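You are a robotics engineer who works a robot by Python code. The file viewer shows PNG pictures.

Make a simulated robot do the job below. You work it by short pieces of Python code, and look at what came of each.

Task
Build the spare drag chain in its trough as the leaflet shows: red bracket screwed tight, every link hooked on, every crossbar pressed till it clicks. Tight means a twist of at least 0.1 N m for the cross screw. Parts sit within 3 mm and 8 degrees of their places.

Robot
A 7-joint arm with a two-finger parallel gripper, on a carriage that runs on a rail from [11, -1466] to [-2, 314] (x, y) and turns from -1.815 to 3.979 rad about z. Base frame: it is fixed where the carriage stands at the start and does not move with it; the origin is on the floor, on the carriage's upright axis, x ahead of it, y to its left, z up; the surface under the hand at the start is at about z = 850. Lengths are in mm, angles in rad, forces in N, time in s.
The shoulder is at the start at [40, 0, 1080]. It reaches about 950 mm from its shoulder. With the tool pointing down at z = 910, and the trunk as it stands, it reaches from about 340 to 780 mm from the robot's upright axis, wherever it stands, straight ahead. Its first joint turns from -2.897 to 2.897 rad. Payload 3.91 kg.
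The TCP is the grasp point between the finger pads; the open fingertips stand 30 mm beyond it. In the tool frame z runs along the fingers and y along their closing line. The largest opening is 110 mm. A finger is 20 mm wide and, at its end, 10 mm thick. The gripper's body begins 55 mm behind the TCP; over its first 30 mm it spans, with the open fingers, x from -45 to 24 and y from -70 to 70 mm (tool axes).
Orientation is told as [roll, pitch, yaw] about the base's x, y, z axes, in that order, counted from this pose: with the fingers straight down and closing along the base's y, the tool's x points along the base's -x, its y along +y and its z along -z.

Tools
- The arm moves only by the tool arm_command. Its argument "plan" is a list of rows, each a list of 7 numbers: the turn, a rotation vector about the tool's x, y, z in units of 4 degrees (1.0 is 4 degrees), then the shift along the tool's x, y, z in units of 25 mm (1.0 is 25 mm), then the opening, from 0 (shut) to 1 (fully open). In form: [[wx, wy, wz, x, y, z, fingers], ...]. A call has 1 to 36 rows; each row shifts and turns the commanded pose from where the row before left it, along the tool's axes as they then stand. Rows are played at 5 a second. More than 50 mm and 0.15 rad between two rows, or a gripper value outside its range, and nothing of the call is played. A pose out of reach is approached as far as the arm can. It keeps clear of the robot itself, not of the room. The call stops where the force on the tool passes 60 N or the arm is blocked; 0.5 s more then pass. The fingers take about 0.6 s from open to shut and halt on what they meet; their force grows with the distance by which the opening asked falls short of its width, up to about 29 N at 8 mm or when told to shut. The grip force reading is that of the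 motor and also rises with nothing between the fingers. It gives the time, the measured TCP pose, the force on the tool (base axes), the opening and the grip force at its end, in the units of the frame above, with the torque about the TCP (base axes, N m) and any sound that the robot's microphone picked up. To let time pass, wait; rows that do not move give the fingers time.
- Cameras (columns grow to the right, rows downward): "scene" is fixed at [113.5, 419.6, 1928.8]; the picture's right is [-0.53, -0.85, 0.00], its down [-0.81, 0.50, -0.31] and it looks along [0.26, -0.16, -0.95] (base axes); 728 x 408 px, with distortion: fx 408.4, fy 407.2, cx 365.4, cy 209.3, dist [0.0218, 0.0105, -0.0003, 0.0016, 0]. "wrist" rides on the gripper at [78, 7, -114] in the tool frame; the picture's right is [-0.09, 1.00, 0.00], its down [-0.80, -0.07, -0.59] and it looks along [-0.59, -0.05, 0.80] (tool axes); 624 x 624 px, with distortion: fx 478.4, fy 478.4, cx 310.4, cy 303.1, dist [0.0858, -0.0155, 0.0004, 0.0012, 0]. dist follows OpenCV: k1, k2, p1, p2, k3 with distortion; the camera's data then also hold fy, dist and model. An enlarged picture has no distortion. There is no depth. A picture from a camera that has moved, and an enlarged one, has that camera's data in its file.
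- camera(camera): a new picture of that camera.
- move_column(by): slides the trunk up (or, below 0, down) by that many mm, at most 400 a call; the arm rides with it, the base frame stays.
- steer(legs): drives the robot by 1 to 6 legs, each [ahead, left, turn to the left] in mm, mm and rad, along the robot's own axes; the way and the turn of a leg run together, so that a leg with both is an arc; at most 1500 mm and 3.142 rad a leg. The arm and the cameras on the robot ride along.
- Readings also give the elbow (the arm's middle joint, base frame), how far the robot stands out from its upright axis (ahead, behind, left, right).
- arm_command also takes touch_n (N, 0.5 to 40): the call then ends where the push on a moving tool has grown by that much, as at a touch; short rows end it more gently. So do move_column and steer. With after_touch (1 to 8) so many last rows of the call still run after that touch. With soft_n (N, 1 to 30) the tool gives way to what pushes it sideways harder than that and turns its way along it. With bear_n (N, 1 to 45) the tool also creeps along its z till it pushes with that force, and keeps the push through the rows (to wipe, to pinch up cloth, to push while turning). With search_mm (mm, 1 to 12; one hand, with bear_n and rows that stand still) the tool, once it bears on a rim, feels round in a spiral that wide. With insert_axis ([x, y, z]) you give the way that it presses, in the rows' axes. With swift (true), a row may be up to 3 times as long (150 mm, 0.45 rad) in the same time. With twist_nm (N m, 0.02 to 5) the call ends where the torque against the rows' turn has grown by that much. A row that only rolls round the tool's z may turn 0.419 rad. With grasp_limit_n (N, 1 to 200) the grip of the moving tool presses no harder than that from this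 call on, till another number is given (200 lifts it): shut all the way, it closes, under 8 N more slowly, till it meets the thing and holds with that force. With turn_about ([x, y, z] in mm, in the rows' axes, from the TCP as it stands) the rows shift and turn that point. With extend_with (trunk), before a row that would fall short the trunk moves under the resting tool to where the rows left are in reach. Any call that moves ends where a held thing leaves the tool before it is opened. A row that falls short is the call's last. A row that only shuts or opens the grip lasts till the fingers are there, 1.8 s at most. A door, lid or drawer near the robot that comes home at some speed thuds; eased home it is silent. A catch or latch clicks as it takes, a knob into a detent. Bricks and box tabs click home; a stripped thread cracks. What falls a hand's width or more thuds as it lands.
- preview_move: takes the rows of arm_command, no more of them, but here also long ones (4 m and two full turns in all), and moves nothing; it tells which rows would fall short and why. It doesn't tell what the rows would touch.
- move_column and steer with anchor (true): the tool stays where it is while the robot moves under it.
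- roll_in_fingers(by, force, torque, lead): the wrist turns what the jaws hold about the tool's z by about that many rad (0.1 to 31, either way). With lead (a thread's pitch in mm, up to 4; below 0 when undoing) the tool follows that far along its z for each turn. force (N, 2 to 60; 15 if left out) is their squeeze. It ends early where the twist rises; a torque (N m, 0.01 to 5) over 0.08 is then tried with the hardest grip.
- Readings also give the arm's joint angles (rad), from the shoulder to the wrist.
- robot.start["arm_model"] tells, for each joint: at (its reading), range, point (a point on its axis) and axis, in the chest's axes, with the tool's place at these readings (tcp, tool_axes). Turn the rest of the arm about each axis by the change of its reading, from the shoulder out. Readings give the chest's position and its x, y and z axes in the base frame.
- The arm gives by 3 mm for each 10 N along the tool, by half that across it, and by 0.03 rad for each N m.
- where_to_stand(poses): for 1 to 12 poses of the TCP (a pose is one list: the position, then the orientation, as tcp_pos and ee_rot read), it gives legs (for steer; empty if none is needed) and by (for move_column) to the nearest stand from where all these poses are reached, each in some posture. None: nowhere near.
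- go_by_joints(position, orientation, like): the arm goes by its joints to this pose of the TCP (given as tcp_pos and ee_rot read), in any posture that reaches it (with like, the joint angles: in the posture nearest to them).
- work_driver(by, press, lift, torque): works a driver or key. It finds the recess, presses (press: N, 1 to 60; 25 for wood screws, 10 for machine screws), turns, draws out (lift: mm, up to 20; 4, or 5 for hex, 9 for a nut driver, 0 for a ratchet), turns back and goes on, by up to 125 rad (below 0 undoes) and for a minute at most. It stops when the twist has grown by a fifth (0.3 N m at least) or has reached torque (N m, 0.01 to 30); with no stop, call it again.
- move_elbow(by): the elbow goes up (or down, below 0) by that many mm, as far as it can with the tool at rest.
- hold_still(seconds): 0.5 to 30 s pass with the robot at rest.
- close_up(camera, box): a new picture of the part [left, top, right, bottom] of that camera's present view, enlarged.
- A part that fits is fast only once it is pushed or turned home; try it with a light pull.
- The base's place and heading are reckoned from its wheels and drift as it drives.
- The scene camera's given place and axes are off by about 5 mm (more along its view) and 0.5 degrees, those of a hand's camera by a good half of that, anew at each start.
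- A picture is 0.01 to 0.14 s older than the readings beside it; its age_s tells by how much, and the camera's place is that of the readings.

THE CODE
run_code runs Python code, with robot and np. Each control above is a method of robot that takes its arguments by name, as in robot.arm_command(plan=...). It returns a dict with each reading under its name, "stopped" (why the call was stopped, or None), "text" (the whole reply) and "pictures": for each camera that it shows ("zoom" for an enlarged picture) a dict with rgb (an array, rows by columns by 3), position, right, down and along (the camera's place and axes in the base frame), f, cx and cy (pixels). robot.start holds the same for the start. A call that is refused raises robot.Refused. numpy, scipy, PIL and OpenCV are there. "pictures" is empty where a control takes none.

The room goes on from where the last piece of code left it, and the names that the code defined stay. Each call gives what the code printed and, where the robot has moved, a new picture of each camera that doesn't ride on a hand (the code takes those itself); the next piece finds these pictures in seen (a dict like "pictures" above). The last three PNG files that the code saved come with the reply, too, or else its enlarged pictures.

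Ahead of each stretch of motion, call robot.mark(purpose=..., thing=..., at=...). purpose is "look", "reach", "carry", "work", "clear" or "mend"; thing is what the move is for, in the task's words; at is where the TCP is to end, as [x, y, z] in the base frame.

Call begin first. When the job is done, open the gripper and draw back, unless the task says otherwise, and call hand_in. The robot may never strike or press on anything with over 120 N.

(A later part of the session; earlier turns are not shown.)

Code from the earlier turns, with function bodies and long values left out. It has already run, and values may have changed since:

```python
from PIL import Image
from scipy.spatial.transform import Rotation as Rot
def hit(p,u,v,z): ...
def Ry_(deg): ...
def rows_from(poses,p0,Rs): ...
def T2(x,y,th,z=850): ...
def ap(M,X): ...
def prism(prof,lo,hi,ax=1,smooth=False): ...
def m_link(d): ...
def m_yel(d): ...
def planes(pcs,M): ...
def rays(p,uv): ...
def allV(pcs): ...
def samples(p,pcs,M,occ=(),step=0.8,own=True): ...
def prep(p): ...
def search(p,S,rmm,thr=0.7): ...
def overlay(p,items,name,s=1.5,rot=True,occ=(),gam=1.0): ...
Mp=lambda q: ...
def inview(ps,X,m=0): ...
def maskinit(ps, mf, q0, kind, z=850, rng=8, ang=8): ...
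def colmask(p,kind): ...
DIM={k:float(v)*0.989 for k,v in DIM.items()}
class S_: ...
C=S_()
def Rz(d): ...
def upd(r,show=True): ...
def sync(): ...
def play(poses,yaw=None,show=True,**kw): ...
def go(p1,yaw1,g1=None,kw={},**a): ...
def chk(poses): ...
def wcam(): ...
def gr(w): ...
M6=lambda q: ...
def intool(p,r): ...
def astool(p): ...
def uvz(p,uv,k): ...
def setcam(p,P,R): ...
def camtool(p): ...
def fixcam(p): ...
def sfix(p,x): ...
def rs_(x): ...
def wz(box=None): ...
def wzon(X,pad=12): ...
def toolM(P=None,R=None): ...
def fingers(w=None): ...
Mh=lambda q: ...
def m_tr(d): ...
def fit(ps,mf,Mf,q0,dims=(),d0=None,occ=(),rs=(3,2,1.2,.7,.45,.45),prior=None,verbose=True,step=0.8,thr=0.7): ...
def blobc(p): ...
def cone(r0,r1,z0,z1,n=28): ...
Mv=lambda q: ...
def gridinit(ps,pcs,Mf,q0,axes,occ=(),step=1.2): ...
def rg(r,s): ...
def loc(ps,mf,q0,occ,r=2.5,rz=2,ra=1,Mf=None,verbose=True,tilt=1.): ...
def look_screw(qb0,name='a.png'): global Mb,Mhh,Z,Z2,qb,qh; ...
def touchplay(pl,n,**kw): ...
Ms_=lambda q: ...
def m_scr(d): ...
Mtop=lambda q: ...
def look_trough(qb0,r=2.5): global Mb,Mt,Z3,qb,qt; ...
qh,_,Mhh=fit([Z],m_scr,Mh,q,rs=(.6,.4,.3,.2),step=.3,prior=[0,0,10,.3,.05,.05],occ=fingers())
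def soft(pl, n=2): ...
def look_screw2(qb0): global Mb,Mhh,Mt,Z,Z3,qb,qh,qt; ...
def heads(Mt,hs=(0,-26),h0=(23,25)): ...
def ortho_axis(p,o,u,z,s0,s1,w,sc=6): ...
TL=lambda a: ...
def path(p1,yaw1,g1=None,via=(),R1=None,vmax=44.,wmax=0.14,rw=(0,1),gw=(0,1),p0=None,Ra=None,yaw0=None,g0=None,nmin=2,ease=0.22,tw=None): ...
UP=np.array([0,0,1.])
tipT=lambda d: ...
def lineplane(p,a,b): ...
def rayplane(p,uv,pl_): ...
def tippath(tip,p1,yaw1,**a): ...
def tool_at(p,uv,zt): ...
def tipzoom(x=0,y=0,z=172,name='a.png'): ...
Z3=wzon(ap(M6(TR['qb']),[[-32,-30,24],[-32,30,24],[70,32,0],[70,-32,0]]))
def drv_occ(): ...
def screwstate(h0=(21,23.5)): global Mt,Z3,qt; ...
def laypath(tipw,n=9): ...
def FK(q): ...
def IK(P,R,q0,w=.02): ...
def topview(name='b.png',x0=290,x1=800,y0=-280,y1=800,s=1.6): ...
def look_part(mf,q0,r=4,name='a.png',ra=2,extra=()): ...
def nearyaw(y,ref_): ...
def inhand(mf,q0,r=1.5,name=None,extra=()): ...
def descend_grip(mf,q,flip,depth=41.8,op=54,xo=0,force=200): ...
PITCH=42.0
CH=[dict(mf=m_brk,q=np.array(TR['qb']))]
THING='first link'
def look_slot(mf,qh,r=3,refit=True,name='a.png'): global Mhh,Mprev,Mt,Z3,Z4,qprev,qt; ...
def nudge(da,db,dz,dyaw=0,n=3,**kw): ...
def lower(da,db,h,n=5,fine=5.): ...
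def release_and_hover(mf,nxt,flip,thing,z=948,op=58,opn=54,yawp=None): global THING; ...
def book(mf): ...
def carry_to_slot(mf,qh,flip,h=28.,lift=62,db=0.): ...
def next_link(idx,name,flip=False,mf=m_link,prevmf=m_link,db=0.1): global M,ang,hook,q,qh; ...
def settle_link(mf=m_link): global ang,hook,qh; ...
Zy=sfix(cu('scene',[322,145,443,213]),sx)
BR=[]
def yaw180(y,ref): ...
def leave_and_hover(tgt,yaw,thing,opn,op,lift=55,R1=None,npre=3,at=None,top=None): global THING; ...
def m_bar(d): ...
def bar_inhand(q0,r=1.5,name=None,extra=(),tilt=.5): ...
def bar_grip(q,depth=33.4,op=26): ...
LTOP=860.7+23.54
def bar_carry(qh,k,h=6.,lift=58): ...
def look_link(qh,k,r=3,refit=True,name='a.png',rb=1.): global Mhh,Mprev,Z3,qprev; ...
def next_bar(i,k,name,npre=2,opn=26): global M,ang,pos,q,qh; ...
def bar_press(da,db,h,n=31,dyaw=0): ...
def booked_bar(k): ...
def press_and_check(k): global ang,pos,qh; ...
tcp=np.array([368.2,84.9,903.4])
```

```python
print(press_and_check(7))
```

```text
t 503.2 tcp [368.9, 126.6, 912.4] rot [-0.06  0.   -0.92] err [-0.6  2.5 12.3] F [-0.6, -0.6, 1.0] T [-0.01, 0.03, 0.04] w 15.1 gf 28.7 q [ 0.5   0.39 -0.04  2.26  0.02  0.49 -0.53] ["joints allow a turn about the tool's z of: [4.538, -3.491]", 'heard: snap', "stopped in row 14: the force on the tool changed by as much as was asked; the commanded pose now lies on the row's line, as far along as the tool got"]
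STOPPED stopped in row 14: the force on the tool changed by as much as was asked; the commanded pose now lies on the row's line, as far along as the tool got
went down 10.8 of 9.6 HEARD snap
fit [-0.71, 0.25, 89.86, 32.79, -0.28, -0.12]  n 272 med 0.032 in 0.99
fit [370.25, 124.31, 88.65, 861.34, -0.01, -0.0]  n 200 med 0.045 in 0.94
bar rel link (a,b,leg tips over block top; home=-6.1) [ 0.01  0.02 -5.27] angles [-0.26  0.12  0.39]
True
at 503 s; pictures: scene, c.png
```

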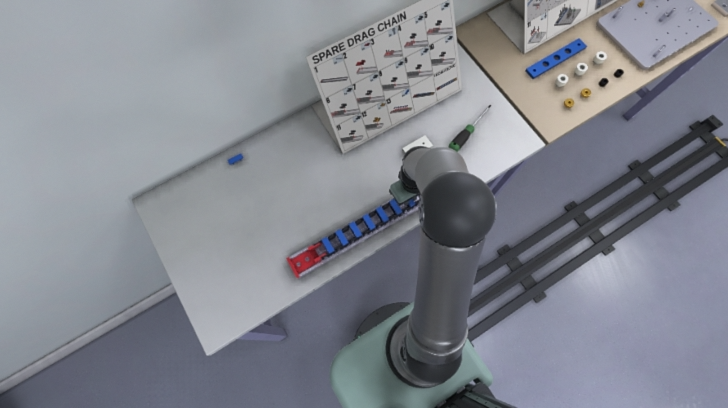

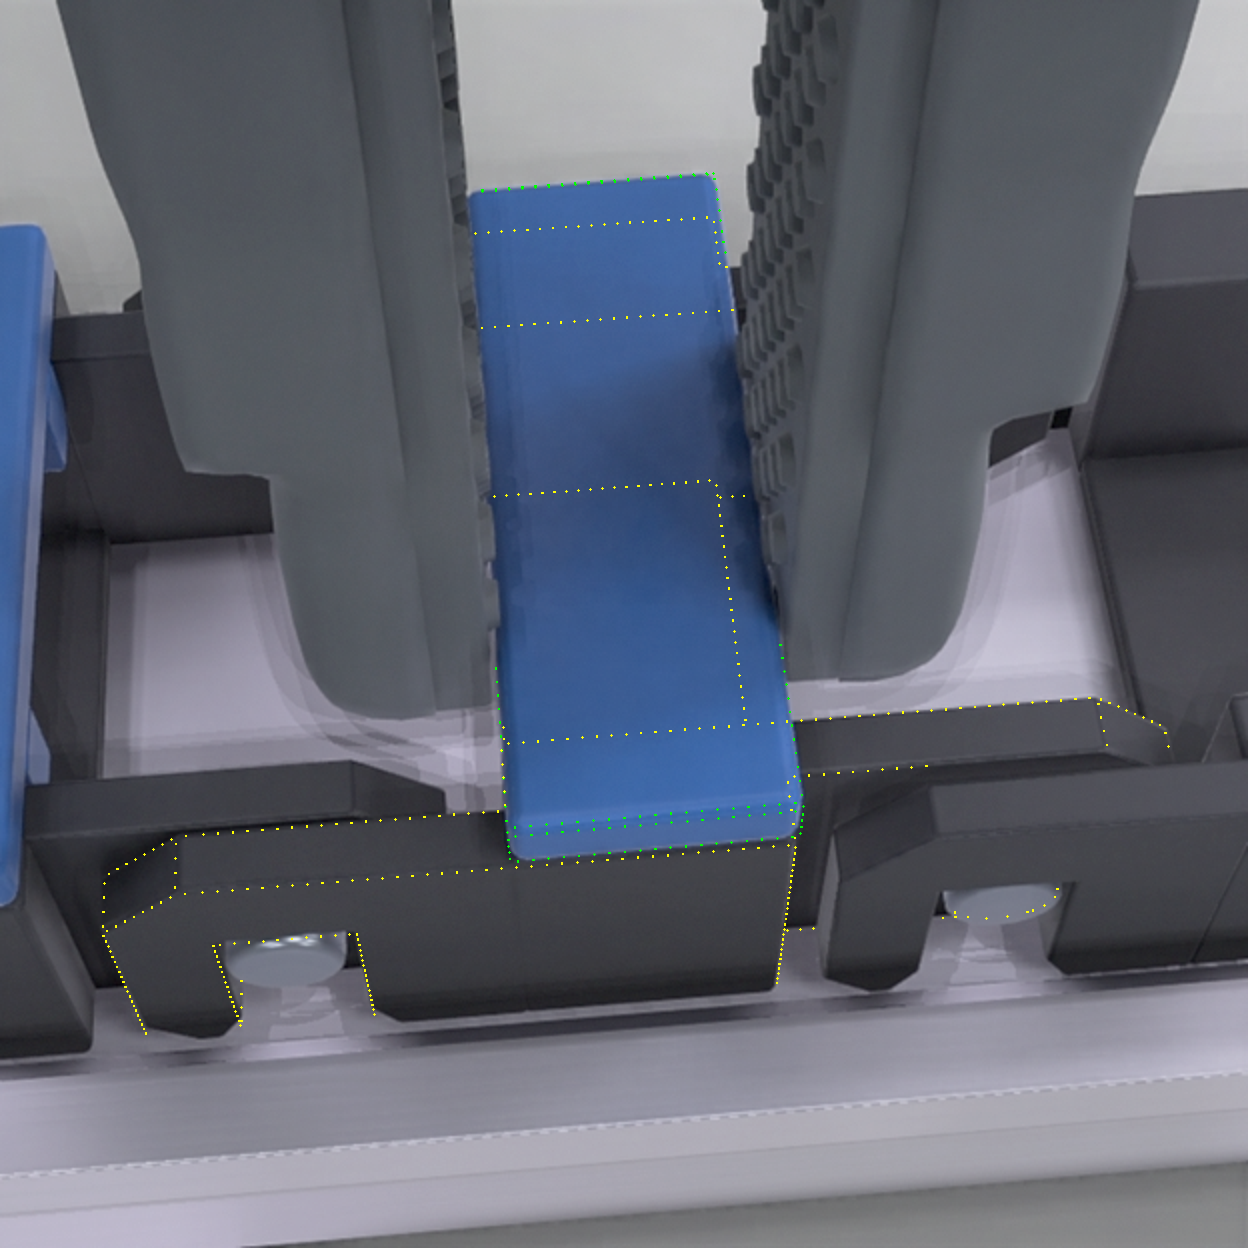

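```python
TH=10.
Rt=lambda yaw,th=TH:Ry_(yaw)@Rot.from_euler('y',-th,degrees=True).as_matrix()
b=BR[6]+[-2,0.5,0];R1=Rt(b[2]);print('tool z',R1[:,2].round(3))
pc=np.array([b[0],b[1],850.+7.85]);grip=pc-27.6*R1[:,2];hov=grip-44*R1[:,2]
for nm,P in dict(box=[-49,0,-70],boxtop=[-49,0,-100],body=[-24,56,-55],wrist=[-50,0,-150],tip=[-10,30,30]).items(): print(nm,(grip+R1@np.array(P)).round(0))
leave_and_hover(hov,b[2],'eighth crossbar',26,56,lift=42,npre=2,top=952,R1=R1,at=grip.tolist())
Z=wzon(ap(M6([*b,850.3,0,0]),allV(m_bar(DIM))),22);occ=fingers()
q=gridinit([Z],m_bar(DIM),M6,[*b,850.3,0,0],{0:rg(4,.5),1:rg(4,.5),2:rg(2,1),3:rg(1,1)},occ)
q,_,M=fit([Z],m_bar,M6,q,occ=occ,rs=(.9,.7,.5,.35,.3),prior=[0,0,0,.05,3,3],step=.4)
overlay(Z,[(m_bar(DIM),M)],'b.png',s=2)
Image.fromarray(np.asarray(wz()['rgb'])).rotate(180).save('a.png')
```

```text
tool z [ 0.17 -0.01 -0.98]
box [774. 470. 962.]
boxtop [769. 470. 992.]
body [754. 527. 943.]
wrist [ 761.  471. 1041.]
tip [754. 501. 857.]
t 507.1 tcp [729.9, 472.4, 928.1] rot [  0.06 -10.08  -1.72] err [-0.2  0.9 -0.3] F [-0.1, -0.1, -0.5] T [-0.02, 0.0, -0.02] w 56.3 gf 0.0 q [-0.24  0.98 -0.02  1.06 -0.04  0.93  0.28] ["joints allow a turn about the tool's z of: [3.142, -3.665]"]
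fit [743.52, 471.62, -1.63, 848.58, 0.0, 0.01]  n 474 med 0.078 in 0.89
at 507 s; pictures: scene, b.png, a.png
```

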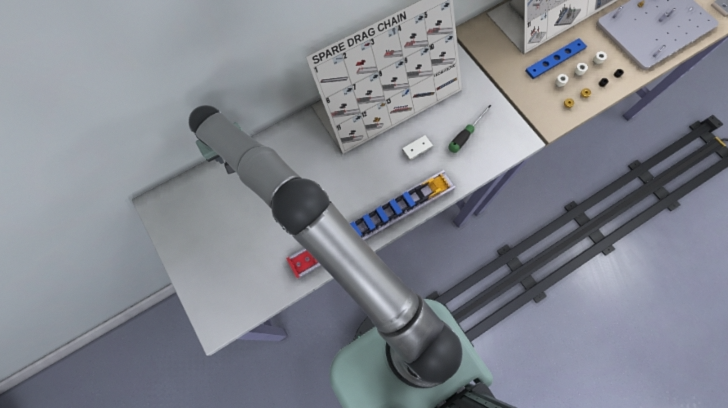

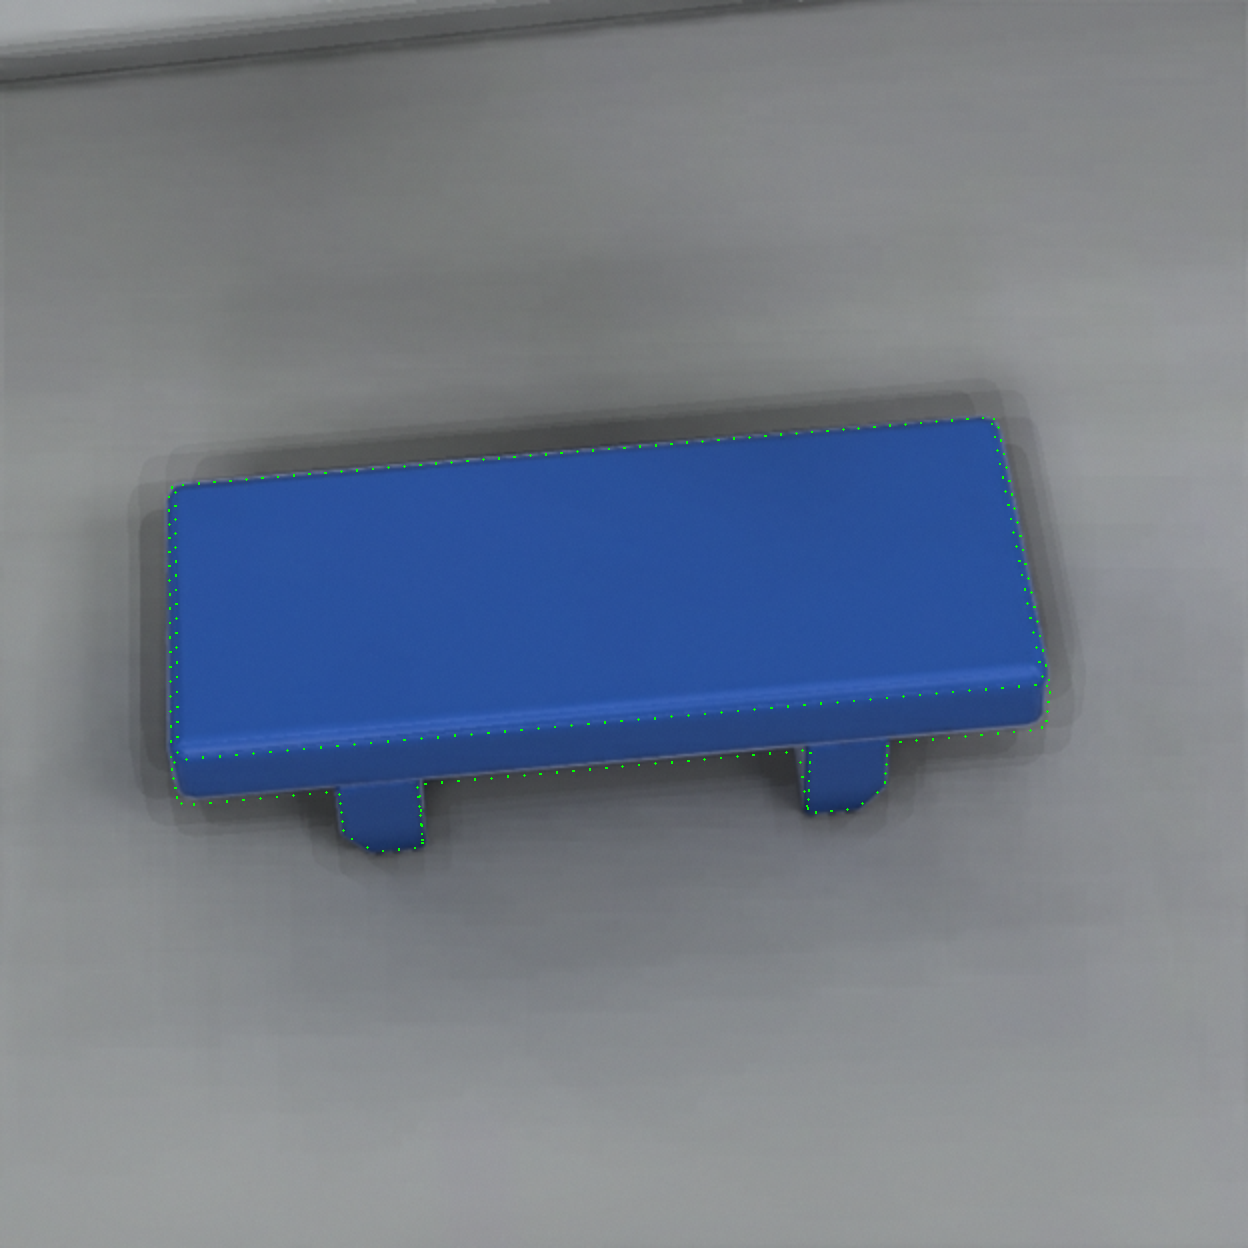

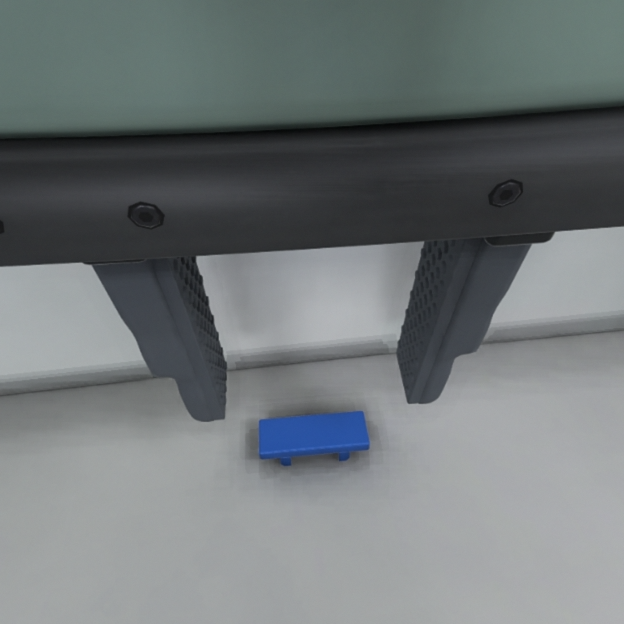

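```python
def m_bar2(d):
    w=d['cL']/2;z0=d['cH']-d['cT'];z1=d['cH'];c=d['cc']
    return [prism([(-w+c,z0),(w-c,z0),(w,z0+c),(w,z1-c),(w-c,z1),(-w+c,z1),(-w,z1-c),(-w,z0+c)],-d['cW']/2,d['cW']/2,ax=1)]+m_bar(d)[1:]
q,_,M=fit([Z],m_bar2,M6,q,occ=occ,rs=(.7,.5,.35,.3),prior=[0,0,0,.03,3,3],step=.4)
print('table back edge',hit(Z,623-20/2,623-80/2,q[3]).round(1))
pc=np.array([q[0],q[1],q[3]+8.2]);R1=Rt(q[2]);grip=pc-27.3*R1[:,2];print(grip)
pl=soft(path(grip,q[2],gr(53),via=[grip-28*R1[:,2]],vmax=16,gw=(0,.4),R1=R1))
r=play(pl,q[2])
def see_bar(q0,r=2,name='b.png',extra=()):
    Z=wzon(ap(M6(q0),allV(m_bar2(DIM))),10);occ=fingers()+list(extra)
    q=gridinit([Z],m_bar2(DIM),M6,q0,{0:rg(r,.25),1:rg(r,.25),3:rg(r,.5)},occ,step=.6)
    q,_,M=fit([Z],m_bar2,M6,q,occ=occ,rs=(.7,.5,.35,.3),prior=[0,0,0,.03,1,.5],step=.4)
    if name: overlay(Z,[(m_bar2(DIM),M)],name,s=2,occ=occ)
    Min=np.linalg.inv(toolM())@M;print('plate centre in tool',ap(Min,[0,0,8.2]).round(2));return q,M,Min
q,M,Min=see_bar(q)
c=ap(Min,[0,0,8.2])
if fit.q[2]>.75 and abs(c[0])<2.5 and abs(c[1])<3 and 25.5<c[2]<28.3:
    play([(C.p,C.R,0.)])
    q,M,Min=see_bar(q,name='a.png')
```

```text
fit [743.69, 471.65, -1.62, 848.66, 0.01, -0.07]  n 671 med 0.069 in 0.95
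table back edge [789.5 501.3 848.7]
[738.95 471.78 883.74]
t 508.6 tcp [738.8, 472.7, 883.8] rot [  0.06 -10.08  -1.72] err [-0.2  0.9  0.1] F [-0.7, 0.3, 0.1] T [0.0, 0.01, 0.0] w 53.1 gf 0.1 q [-0.23  1.07 -0.02  1.01 -0.04  0.88  0.28] ["joints allow a turn about the tool's z of: [3.142, -3.665]"]
fit [743.81, 471.41, -1.34, 849.39, 0.06, -0.91]  n 694 med 0.052 in 1.00
plate centre in tool [-0.12 -0.24 26.58]
t 509.7 tcp [739.0, 472.9, 883.9] rot [  0.06 -10.08  -1.72] err [0.  1.1 0.2] F [0.4, 0.0, 0.1] T [-0.03, -0.02, -0.03] w 41.9 gf 28.4 q [-0.23  1.07 -0.02  1.01 -0.04  0.89  0.28] ['mean force: [-0.03, -0.17, 0.01]', "joints allow a turn about the tool's z of: [3.142, -3.665]"]
fit [742.06, 471.93, -1.64, 851.41, 0.01, -0.14]  n 592 med 0.046 in 0.98
plate centre in tool [ 1.16  0.23 24.3 ]
at 510 s; pictures: scene, b.png, a.png
```

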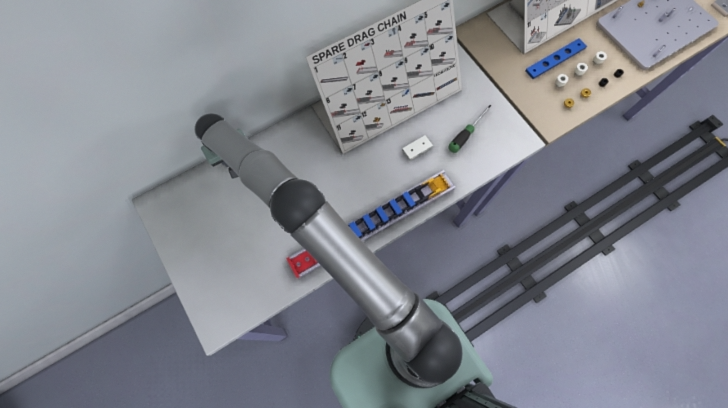

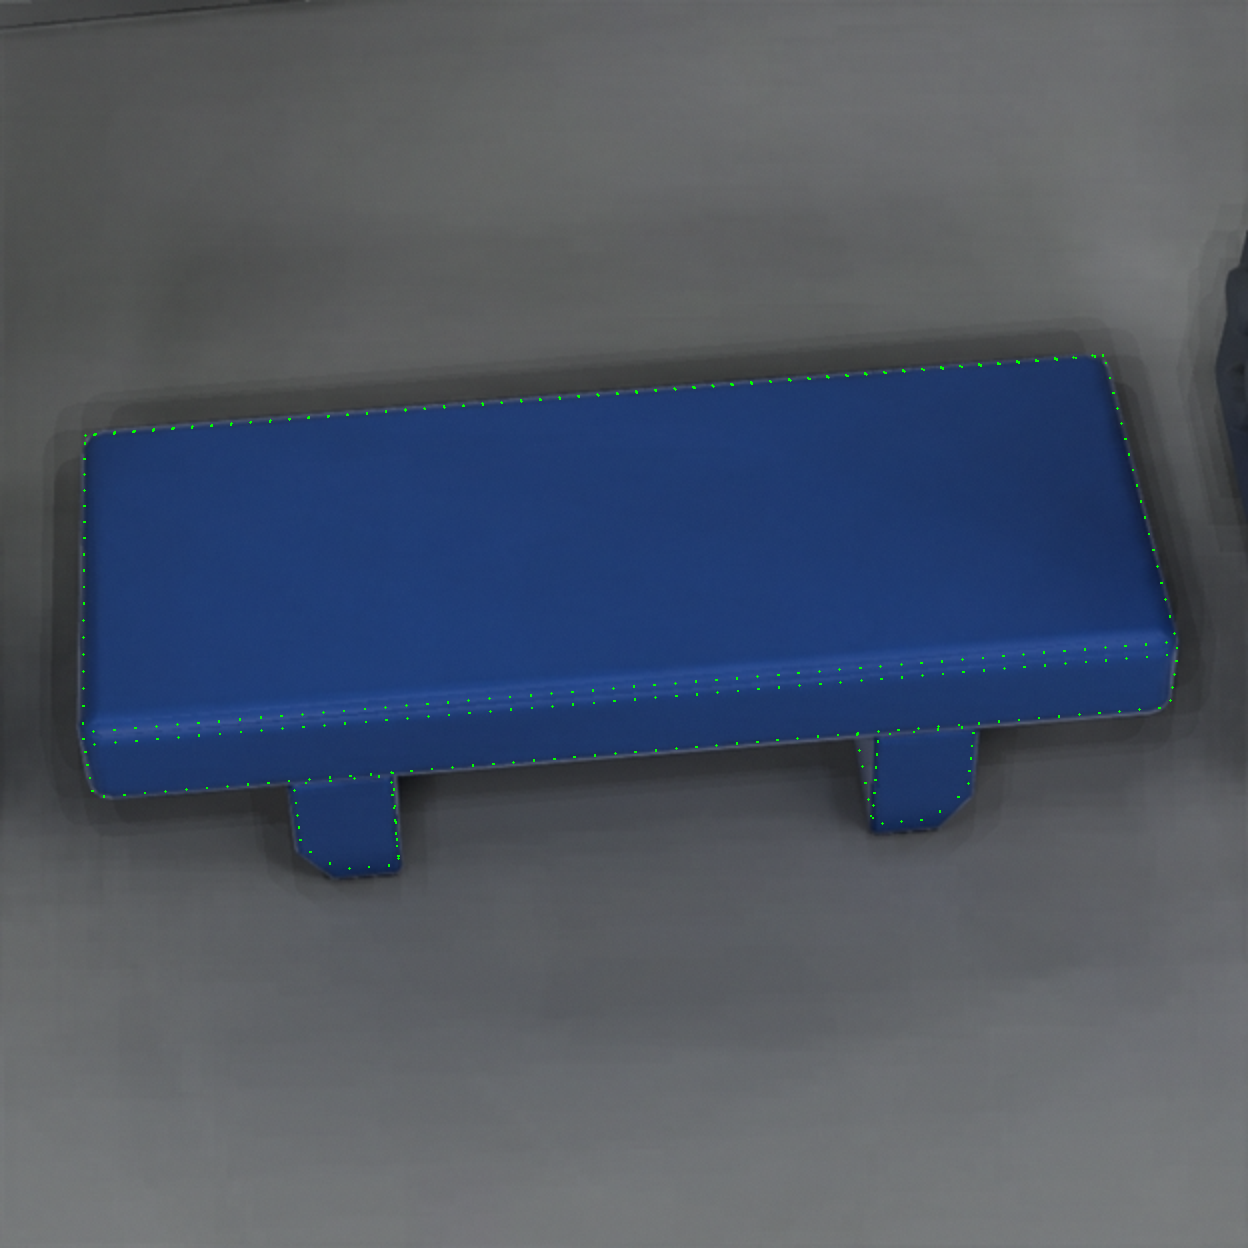

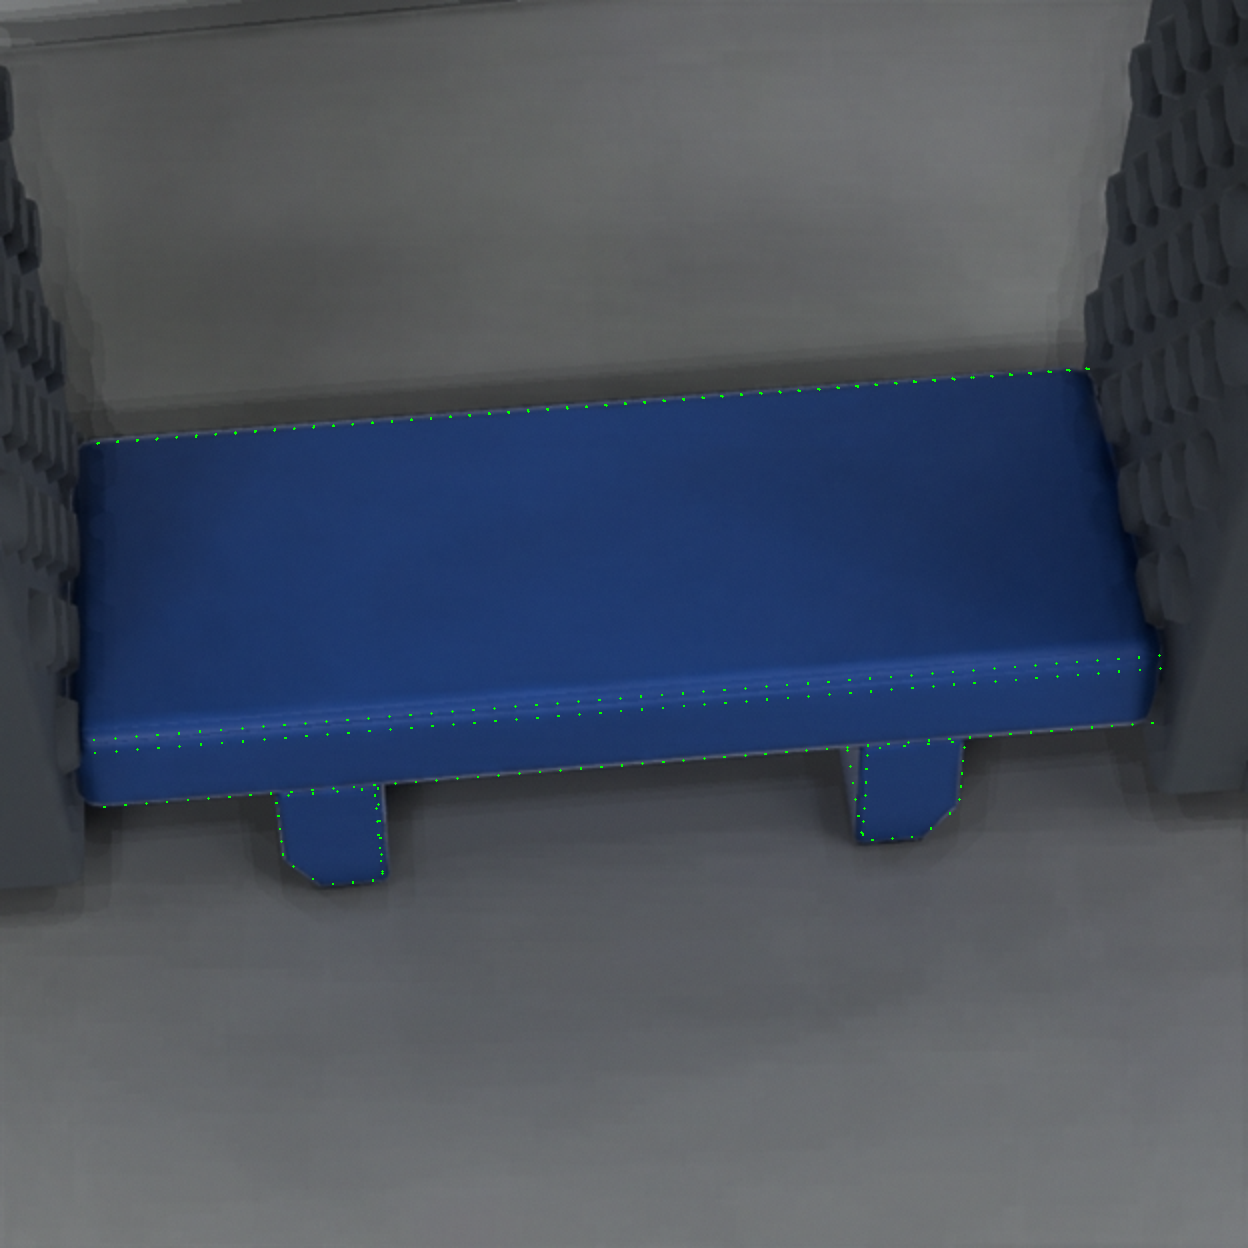

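```python
Mlev=M6([q[0],q[1],-1.62,850,0,0]);Min=np.linalg.inv(toolM())@Mlev
Min[:3,3]+=np.array([0.15,0.23,26.2])-ap(Min,[0,0,8.2])
lq=CH[8]['q'];Mtg=M6([lq[0],lq[1]-.6,lq[2]-180,LTOP+6.5,0,0]);Ttg=Mtg@np.linalg.inv(Min)
yaw=lq[2]-180;print(Ttg[:3,3],Ttg[:3,2])
pl=soft(path(Ttg[:3,3],yaw,via=[C.p-62*C.R[:,2],Ttg[:3,3]+UP*26],R1=Ttg[:3,:3],rw=(.22,.9)))
# clearance of the hand to wall and leaflet on the way
PTS=np.array([[x,y,z] for x in(-24,24) for y in(-58,58) for z in(-55,-110)]+[[-49,y,z] for y in(-16,16) for z in(-68,-102)]+[[x,y,z] for x in(55,105) for y in(-20,32) for z in(-100,-150)],float)
mw=1e9;ml=1e9
for p,R,g in pl:
    X=p+PTS@R.T;mw=min(mw,789-X[:,0].max());ml=min(ml,np.maximum(X[:,1]-202,(598+.385*(X[:,2]-850))-X[:,0]).min())
print('wall',mw,'leaflet',ml,len(pl))
r=robot.preview_move(plan=rows_from(pl,C.p,C.R));print(r['text'])
if mw>10 and ml>20 and 'every row' in r['text']:
    robot.mark(purpose='carry',thing=THING,at=(Ttg[:3,3]-UP*8.5).tolist())
    play(pl,yaw)
    def look_last(r=3,name='a.png',held=True):
        global Mhh,Mprev,qprev,Z3
        k=8;lq=np.r_[CH[k]['q'][:4],0,0];Mhh=toolM()@Min
        Z3=wzon(np.vstack([ap(M6(lq),[[a,b,c] for a in(-32,32) for b in(-24,24) for c in(0,24)]),ap(Mhh,allV(m_bar(DIM)))]),6)
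        nb=lambda M:planes(m_link(DIM),M@T2(PITCH,0,0,0))+planes(m_yel(DIM),M@T2(-PITCH,0,0,0))+planes(m_bar(DIM),M@T2(PITCH,0,0,DIM['H']-6.13))+planes(m_tr(DIM)[4:],M@T2(48.7+PITCH*k,0,0,-10))
        occ=fingers()+planes(m_bar(DIM),Mhh)+nb(M6(lq))
        qprev,_,Mprev=loc([Z3],m_link,lq,occ,r=r,rz=2,ra=1,tilt=3)
        rel=np.linalg.inv(Mprev)@Mhh;pos=rel[:3,3]-[0,0,DIM['H']];ang=Rot.from_matrix(rel[:3,:3]).as_euler('xyz',degrees=True);ang[2]=(ang[2]+90)%180-90
        tips=ap(np.linalg.inv(Mprev)@toolM(),[[x,21,30] for x in(-10,10)])
        print('bar rel link',pos.round(2),'angles',ang.round(2),'finger corners over block top',(tips[:,2]-DIM['H']).round(2))
        overlay(Z3,[(m_bar2(DIM),Mhh),(m_link(DIM),Mprev)],name,s=2,occ=fingers()+nb(Mprev),gam=.7)
        return pos,ang
    pos,ang=look_last()
```

```text
[368.86  87.02 924.77] [-0.   -0.17 -0.98]
wall 16.2577232152712 leaflet 73.35867386121674 20
every row is in reach
t 514.0 tcp [367.8, 88.1, 923.5] rot [  0.17 -10.08 -91.16] err [-1.1  1.1 -1.3] F [0.2, -0.1, 0.3] T [0.03, 0.0, -0.02] w 41.9 gf 29.2 q [ 0.06  0.43 -0.54  2.25  0.16  0.43  0.91] ["joints allow a turn about the tool's z of: [2.967, -5.061]"]
fit [370.2, 82.54, 88.89, 862.68, 0.05, -0.01]  n 465 med 0.062 in 0.87
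bar rel link [0.05 1.21 4.52] angles [ 0.05 -0.01  0.16] finger corners over block top [10.76  7.29]
at 514 s; pictures: scene, a.png
```

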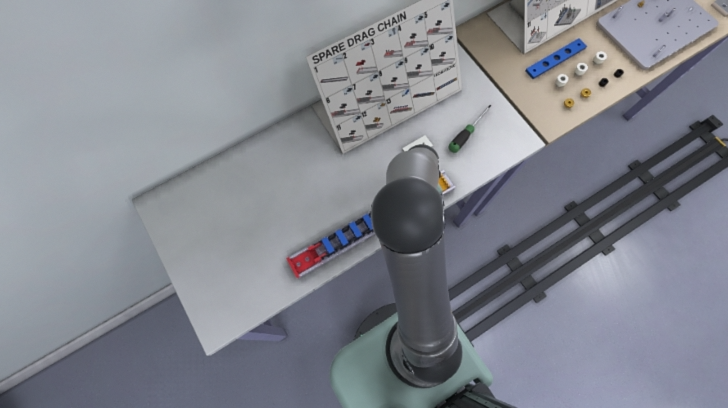

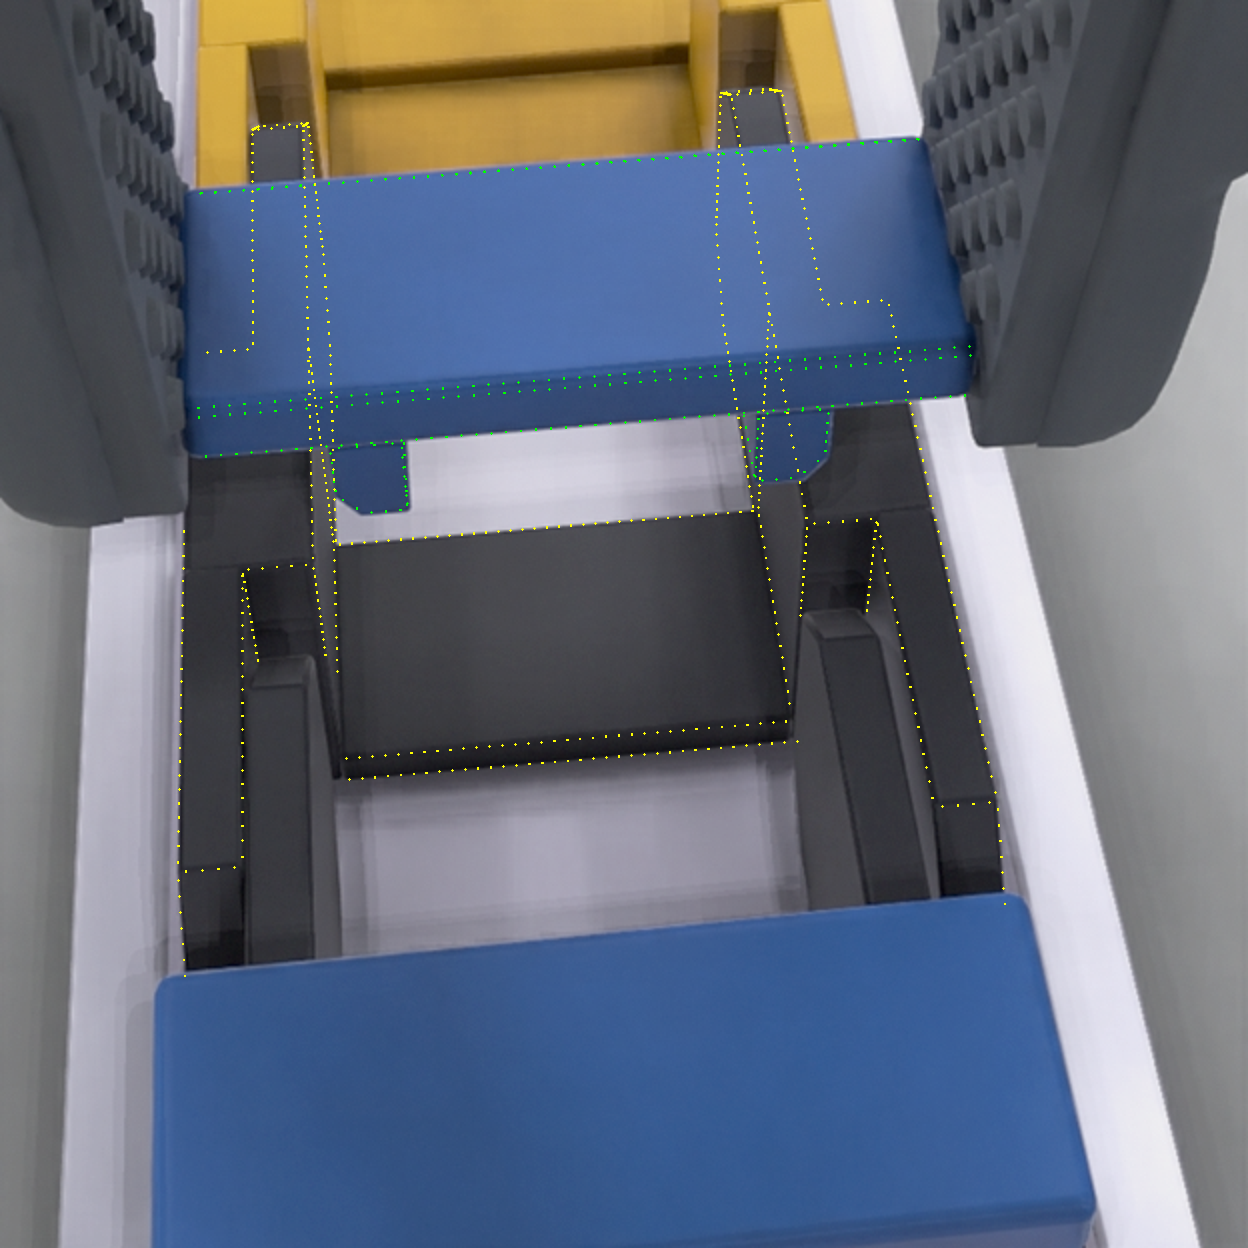

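```python
dv=Rz(qprev[2])@np.array([0,-0.95,0]);p0=C.p.copy()
r=touchplay([(p0+dv-UP*z,C.R,0.) for z in (.5,1.6,3.1,4.6,5.8,6.5,6.8)],4)
pos,ang=look_last(r=2)
```

```text
t 515.6 tcp [369.6, 88.4, 917.5] rot [  0.17 -10.03 -91.16] err [-0.2  1.4 -0.5] F [0.1, -0.5, 0.6] T [-0.01, 0.01, 0.01] w 41.9 gf 28.9 q [ 0.07  0.44 -0.53  2.25  0.17  0.42  0.9 ] ["joints allow a turn about the tool's z of: [2.967, -5.061]"]
fit [369.82, 81.87, 88.93, 862.4, 0.04, 0.01]  n 452 med 0.074 in 0.87
bar rel link [ 0.73 -0.12 -2.  ] angles [0.04 0.01 0.11] finger corners over block top [4.24 0.77]
at 516 s; pictures: scene, a.png
```

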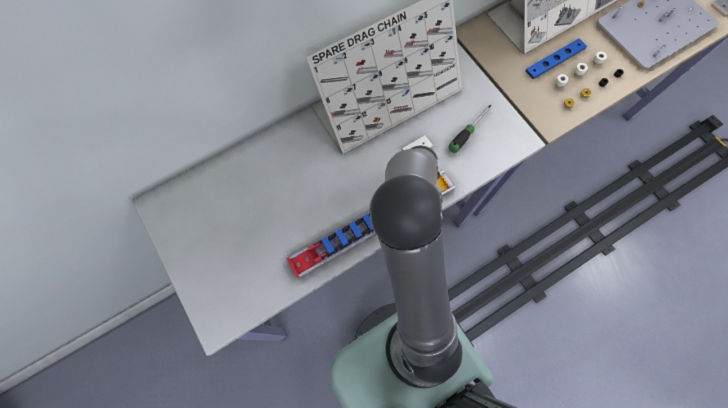

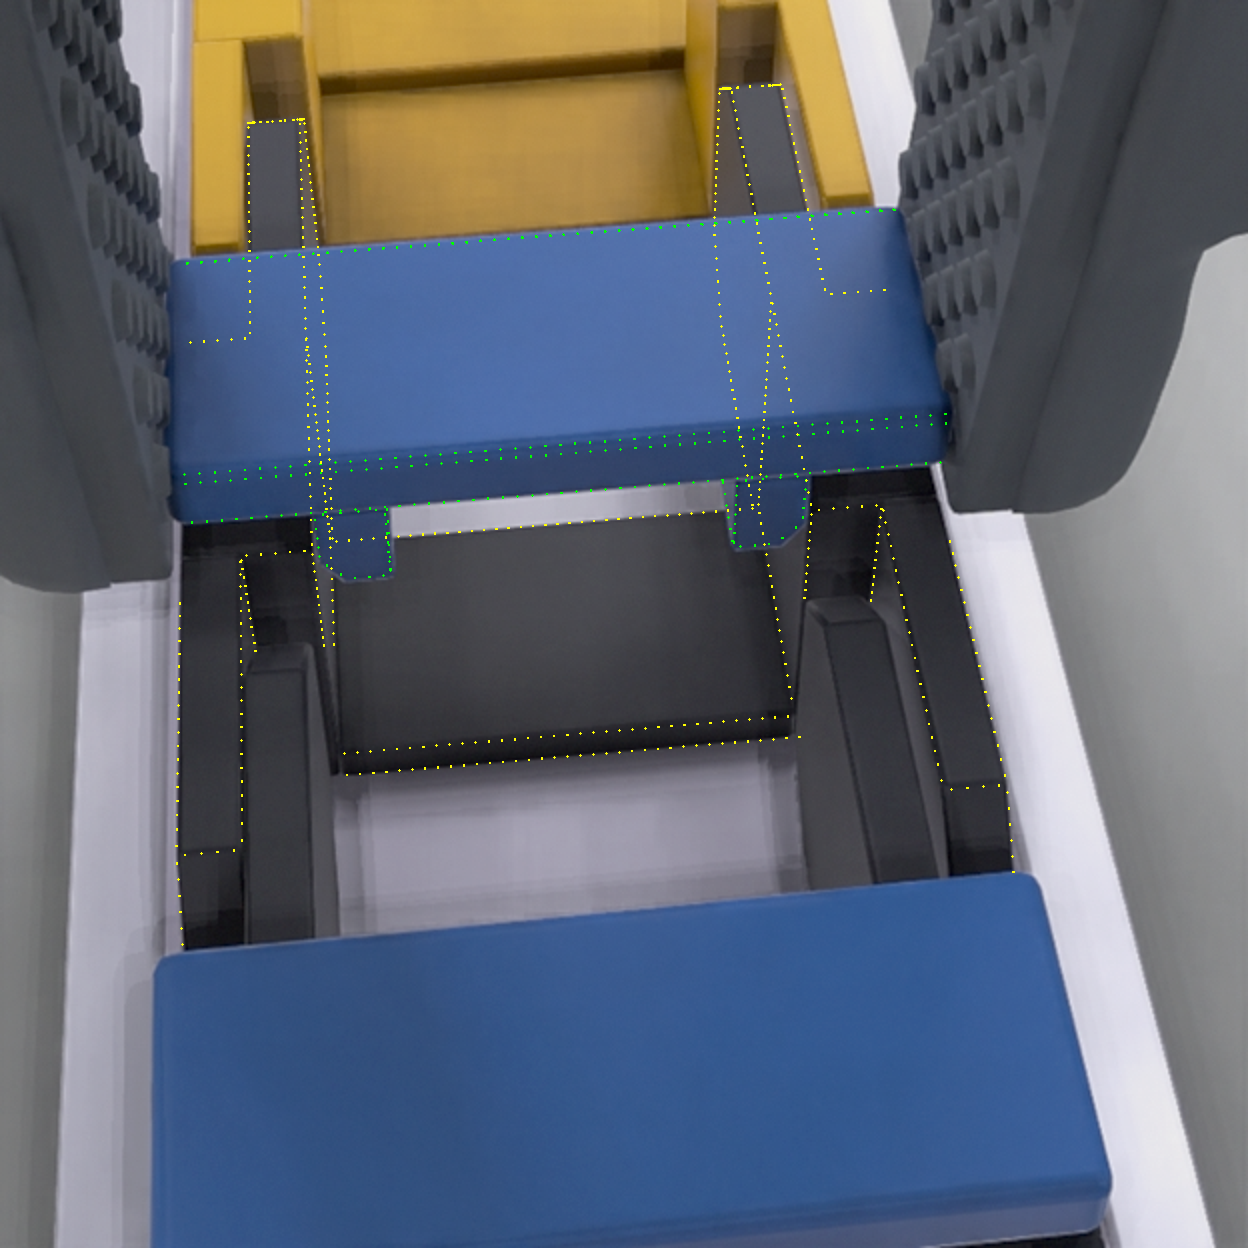

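```python
dv=Rz(qprev[2])@np.array([-0.4,0,0]);p0=C.p.copy()
r=play([(p0+dv*.7-UP*.3,C.R,0.),(p0+dv-UP*.5,C.R,0.),(p0+dv-UP*.5,C.R,gr(49)),(p0+dv-UP*.5,C.R,gr(49))])
def see_last(name='a.png'):
    global Min
    lq=np.r_[qprev[:4],0,0];o=ap(M6(lq),[0,0,DIM['H']-5.8])
    q,M,Min=see_bar([o[0],o[1],lq[2]-180,o[2],0,0],r=2.5,name=None)
    return look_last(r=2,name=name)
pos,ang=see_last()
```

```text
t 516.7 tcp [368.9, 88.4, 915.5] rot [  0.17 -10.08 -91.16] err [-0.9  1.8 -2. ] F [-0.6, -0.3, 0.4] T [0.0, 0.01, -0.02] w 49.0 gf 0.1 q [ 0.07  0.45 -0.53  2.25  0.17  0.41  0.9 ] ['mean force: [0.26, 0.36, -0.35]', "joints allow a turn about the tool's z of: [2.967, -5.061]"]
fit [369.72, 80.72, -92.19, 882.18, 0.04, -1.36]  n 665 med 0.043 in 0.99
plate centre in tool [-0.9   0.01 27.66]
fit [369.55, 81.48, 88.67, 862.92, 0.04, -0.01]  n 463 med 0.070 in 0.90
bar rel link [-0.76 -0.18 -4.27] angles [ 0.08 -1.37 -0.86] finger corners over block top [ 3.22 -0.26]
at 517 s; pictures: scene, a.png
```

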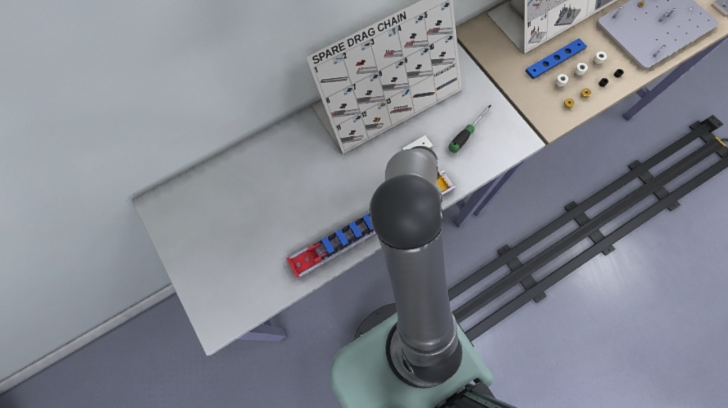

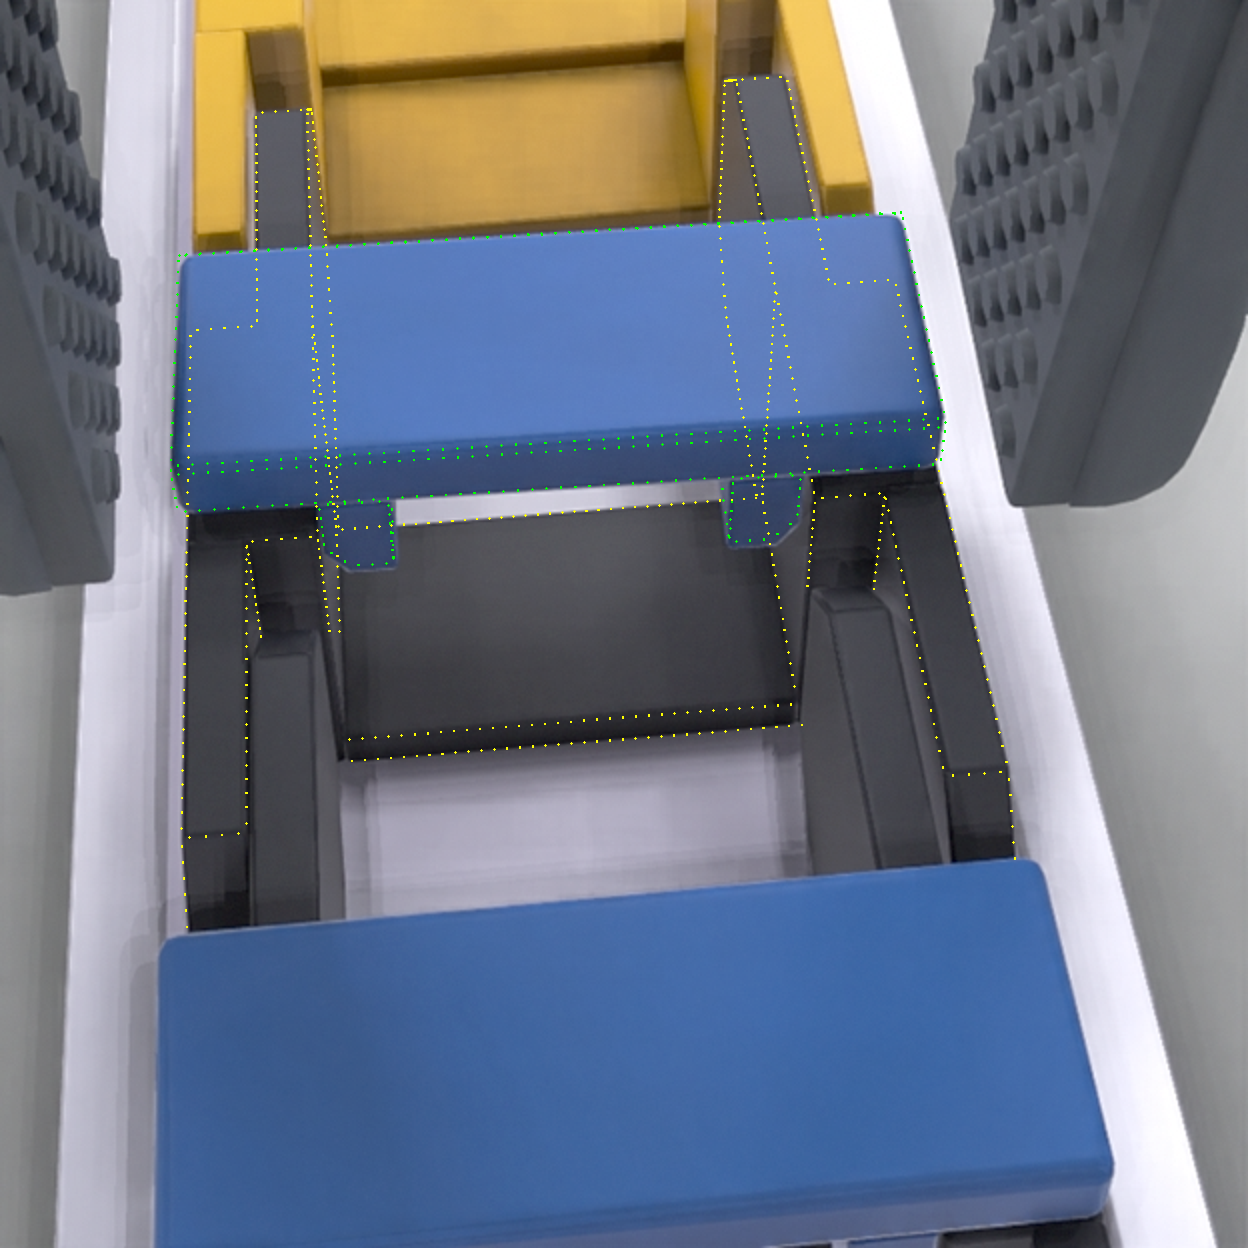

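```python
lq=np.r_[qprev[:4],0,0];res_=[]
for rep in range(2):
  for j in (0,1):
    o=ap(M6(lq),[42*j-1*(1-j),0,DIM['H']-5.4]);q0=[o[0],o[1],lq[2]-180,o[2],0,0]
    Zj=wzon(ap(M6(q0),allV(m_bar2(DIM))),10);occ=fingers()
    qq=gridinit([Zj],m_bar2(DIM),M6,q0,{0:rg(2,.25),1:rg(2.5,.25),3:rg(2,.5)},occ,step=.6)
    qq,_,Mq=fit([Zj],m_bar2,M6,qq,occ=occ,rs=(.7,.5,.35,.3),prior=[0,0,0,.01,3,3],step=.4)
    print(j,(ap(np.linalg.inv(Mprev),Mq[:3,3])-[42*j,0,DIM['H']]).round(2))
    if rep==0: overlay(Zj,[(m_bar2(DIM),Mq)],'ab'[j]+'.png',s=2,occ=occ,gam=.6)
```

```text
fit [369.65, 80.35, -92.43, 881.74, -0.01, 0.06]  n 504 med 0.048 in 0.99
0 [-1.13 -0.12 -4.72]
fit [370.6, 124.07, -90.75, 882.87, -0.0, 0.01]  n 594 med 0.031 in 0.99
1 [ 0.6  -0.06 -3.59]
fit [369.65, 80.35, -92.43, 881.74, -0.01, 0.07]  n 499 med 0.049 in 0.99
0 [-1.13 -0.12 -4.72]
fit [370.6, 124.06, -90.75, 882.86, -0.0, 0.01]  n 592 med 0.031 in 0.99
1 [ 0.6  -0.06 -3.6 ]
at 517 s; pictures: a.png, b.png
```

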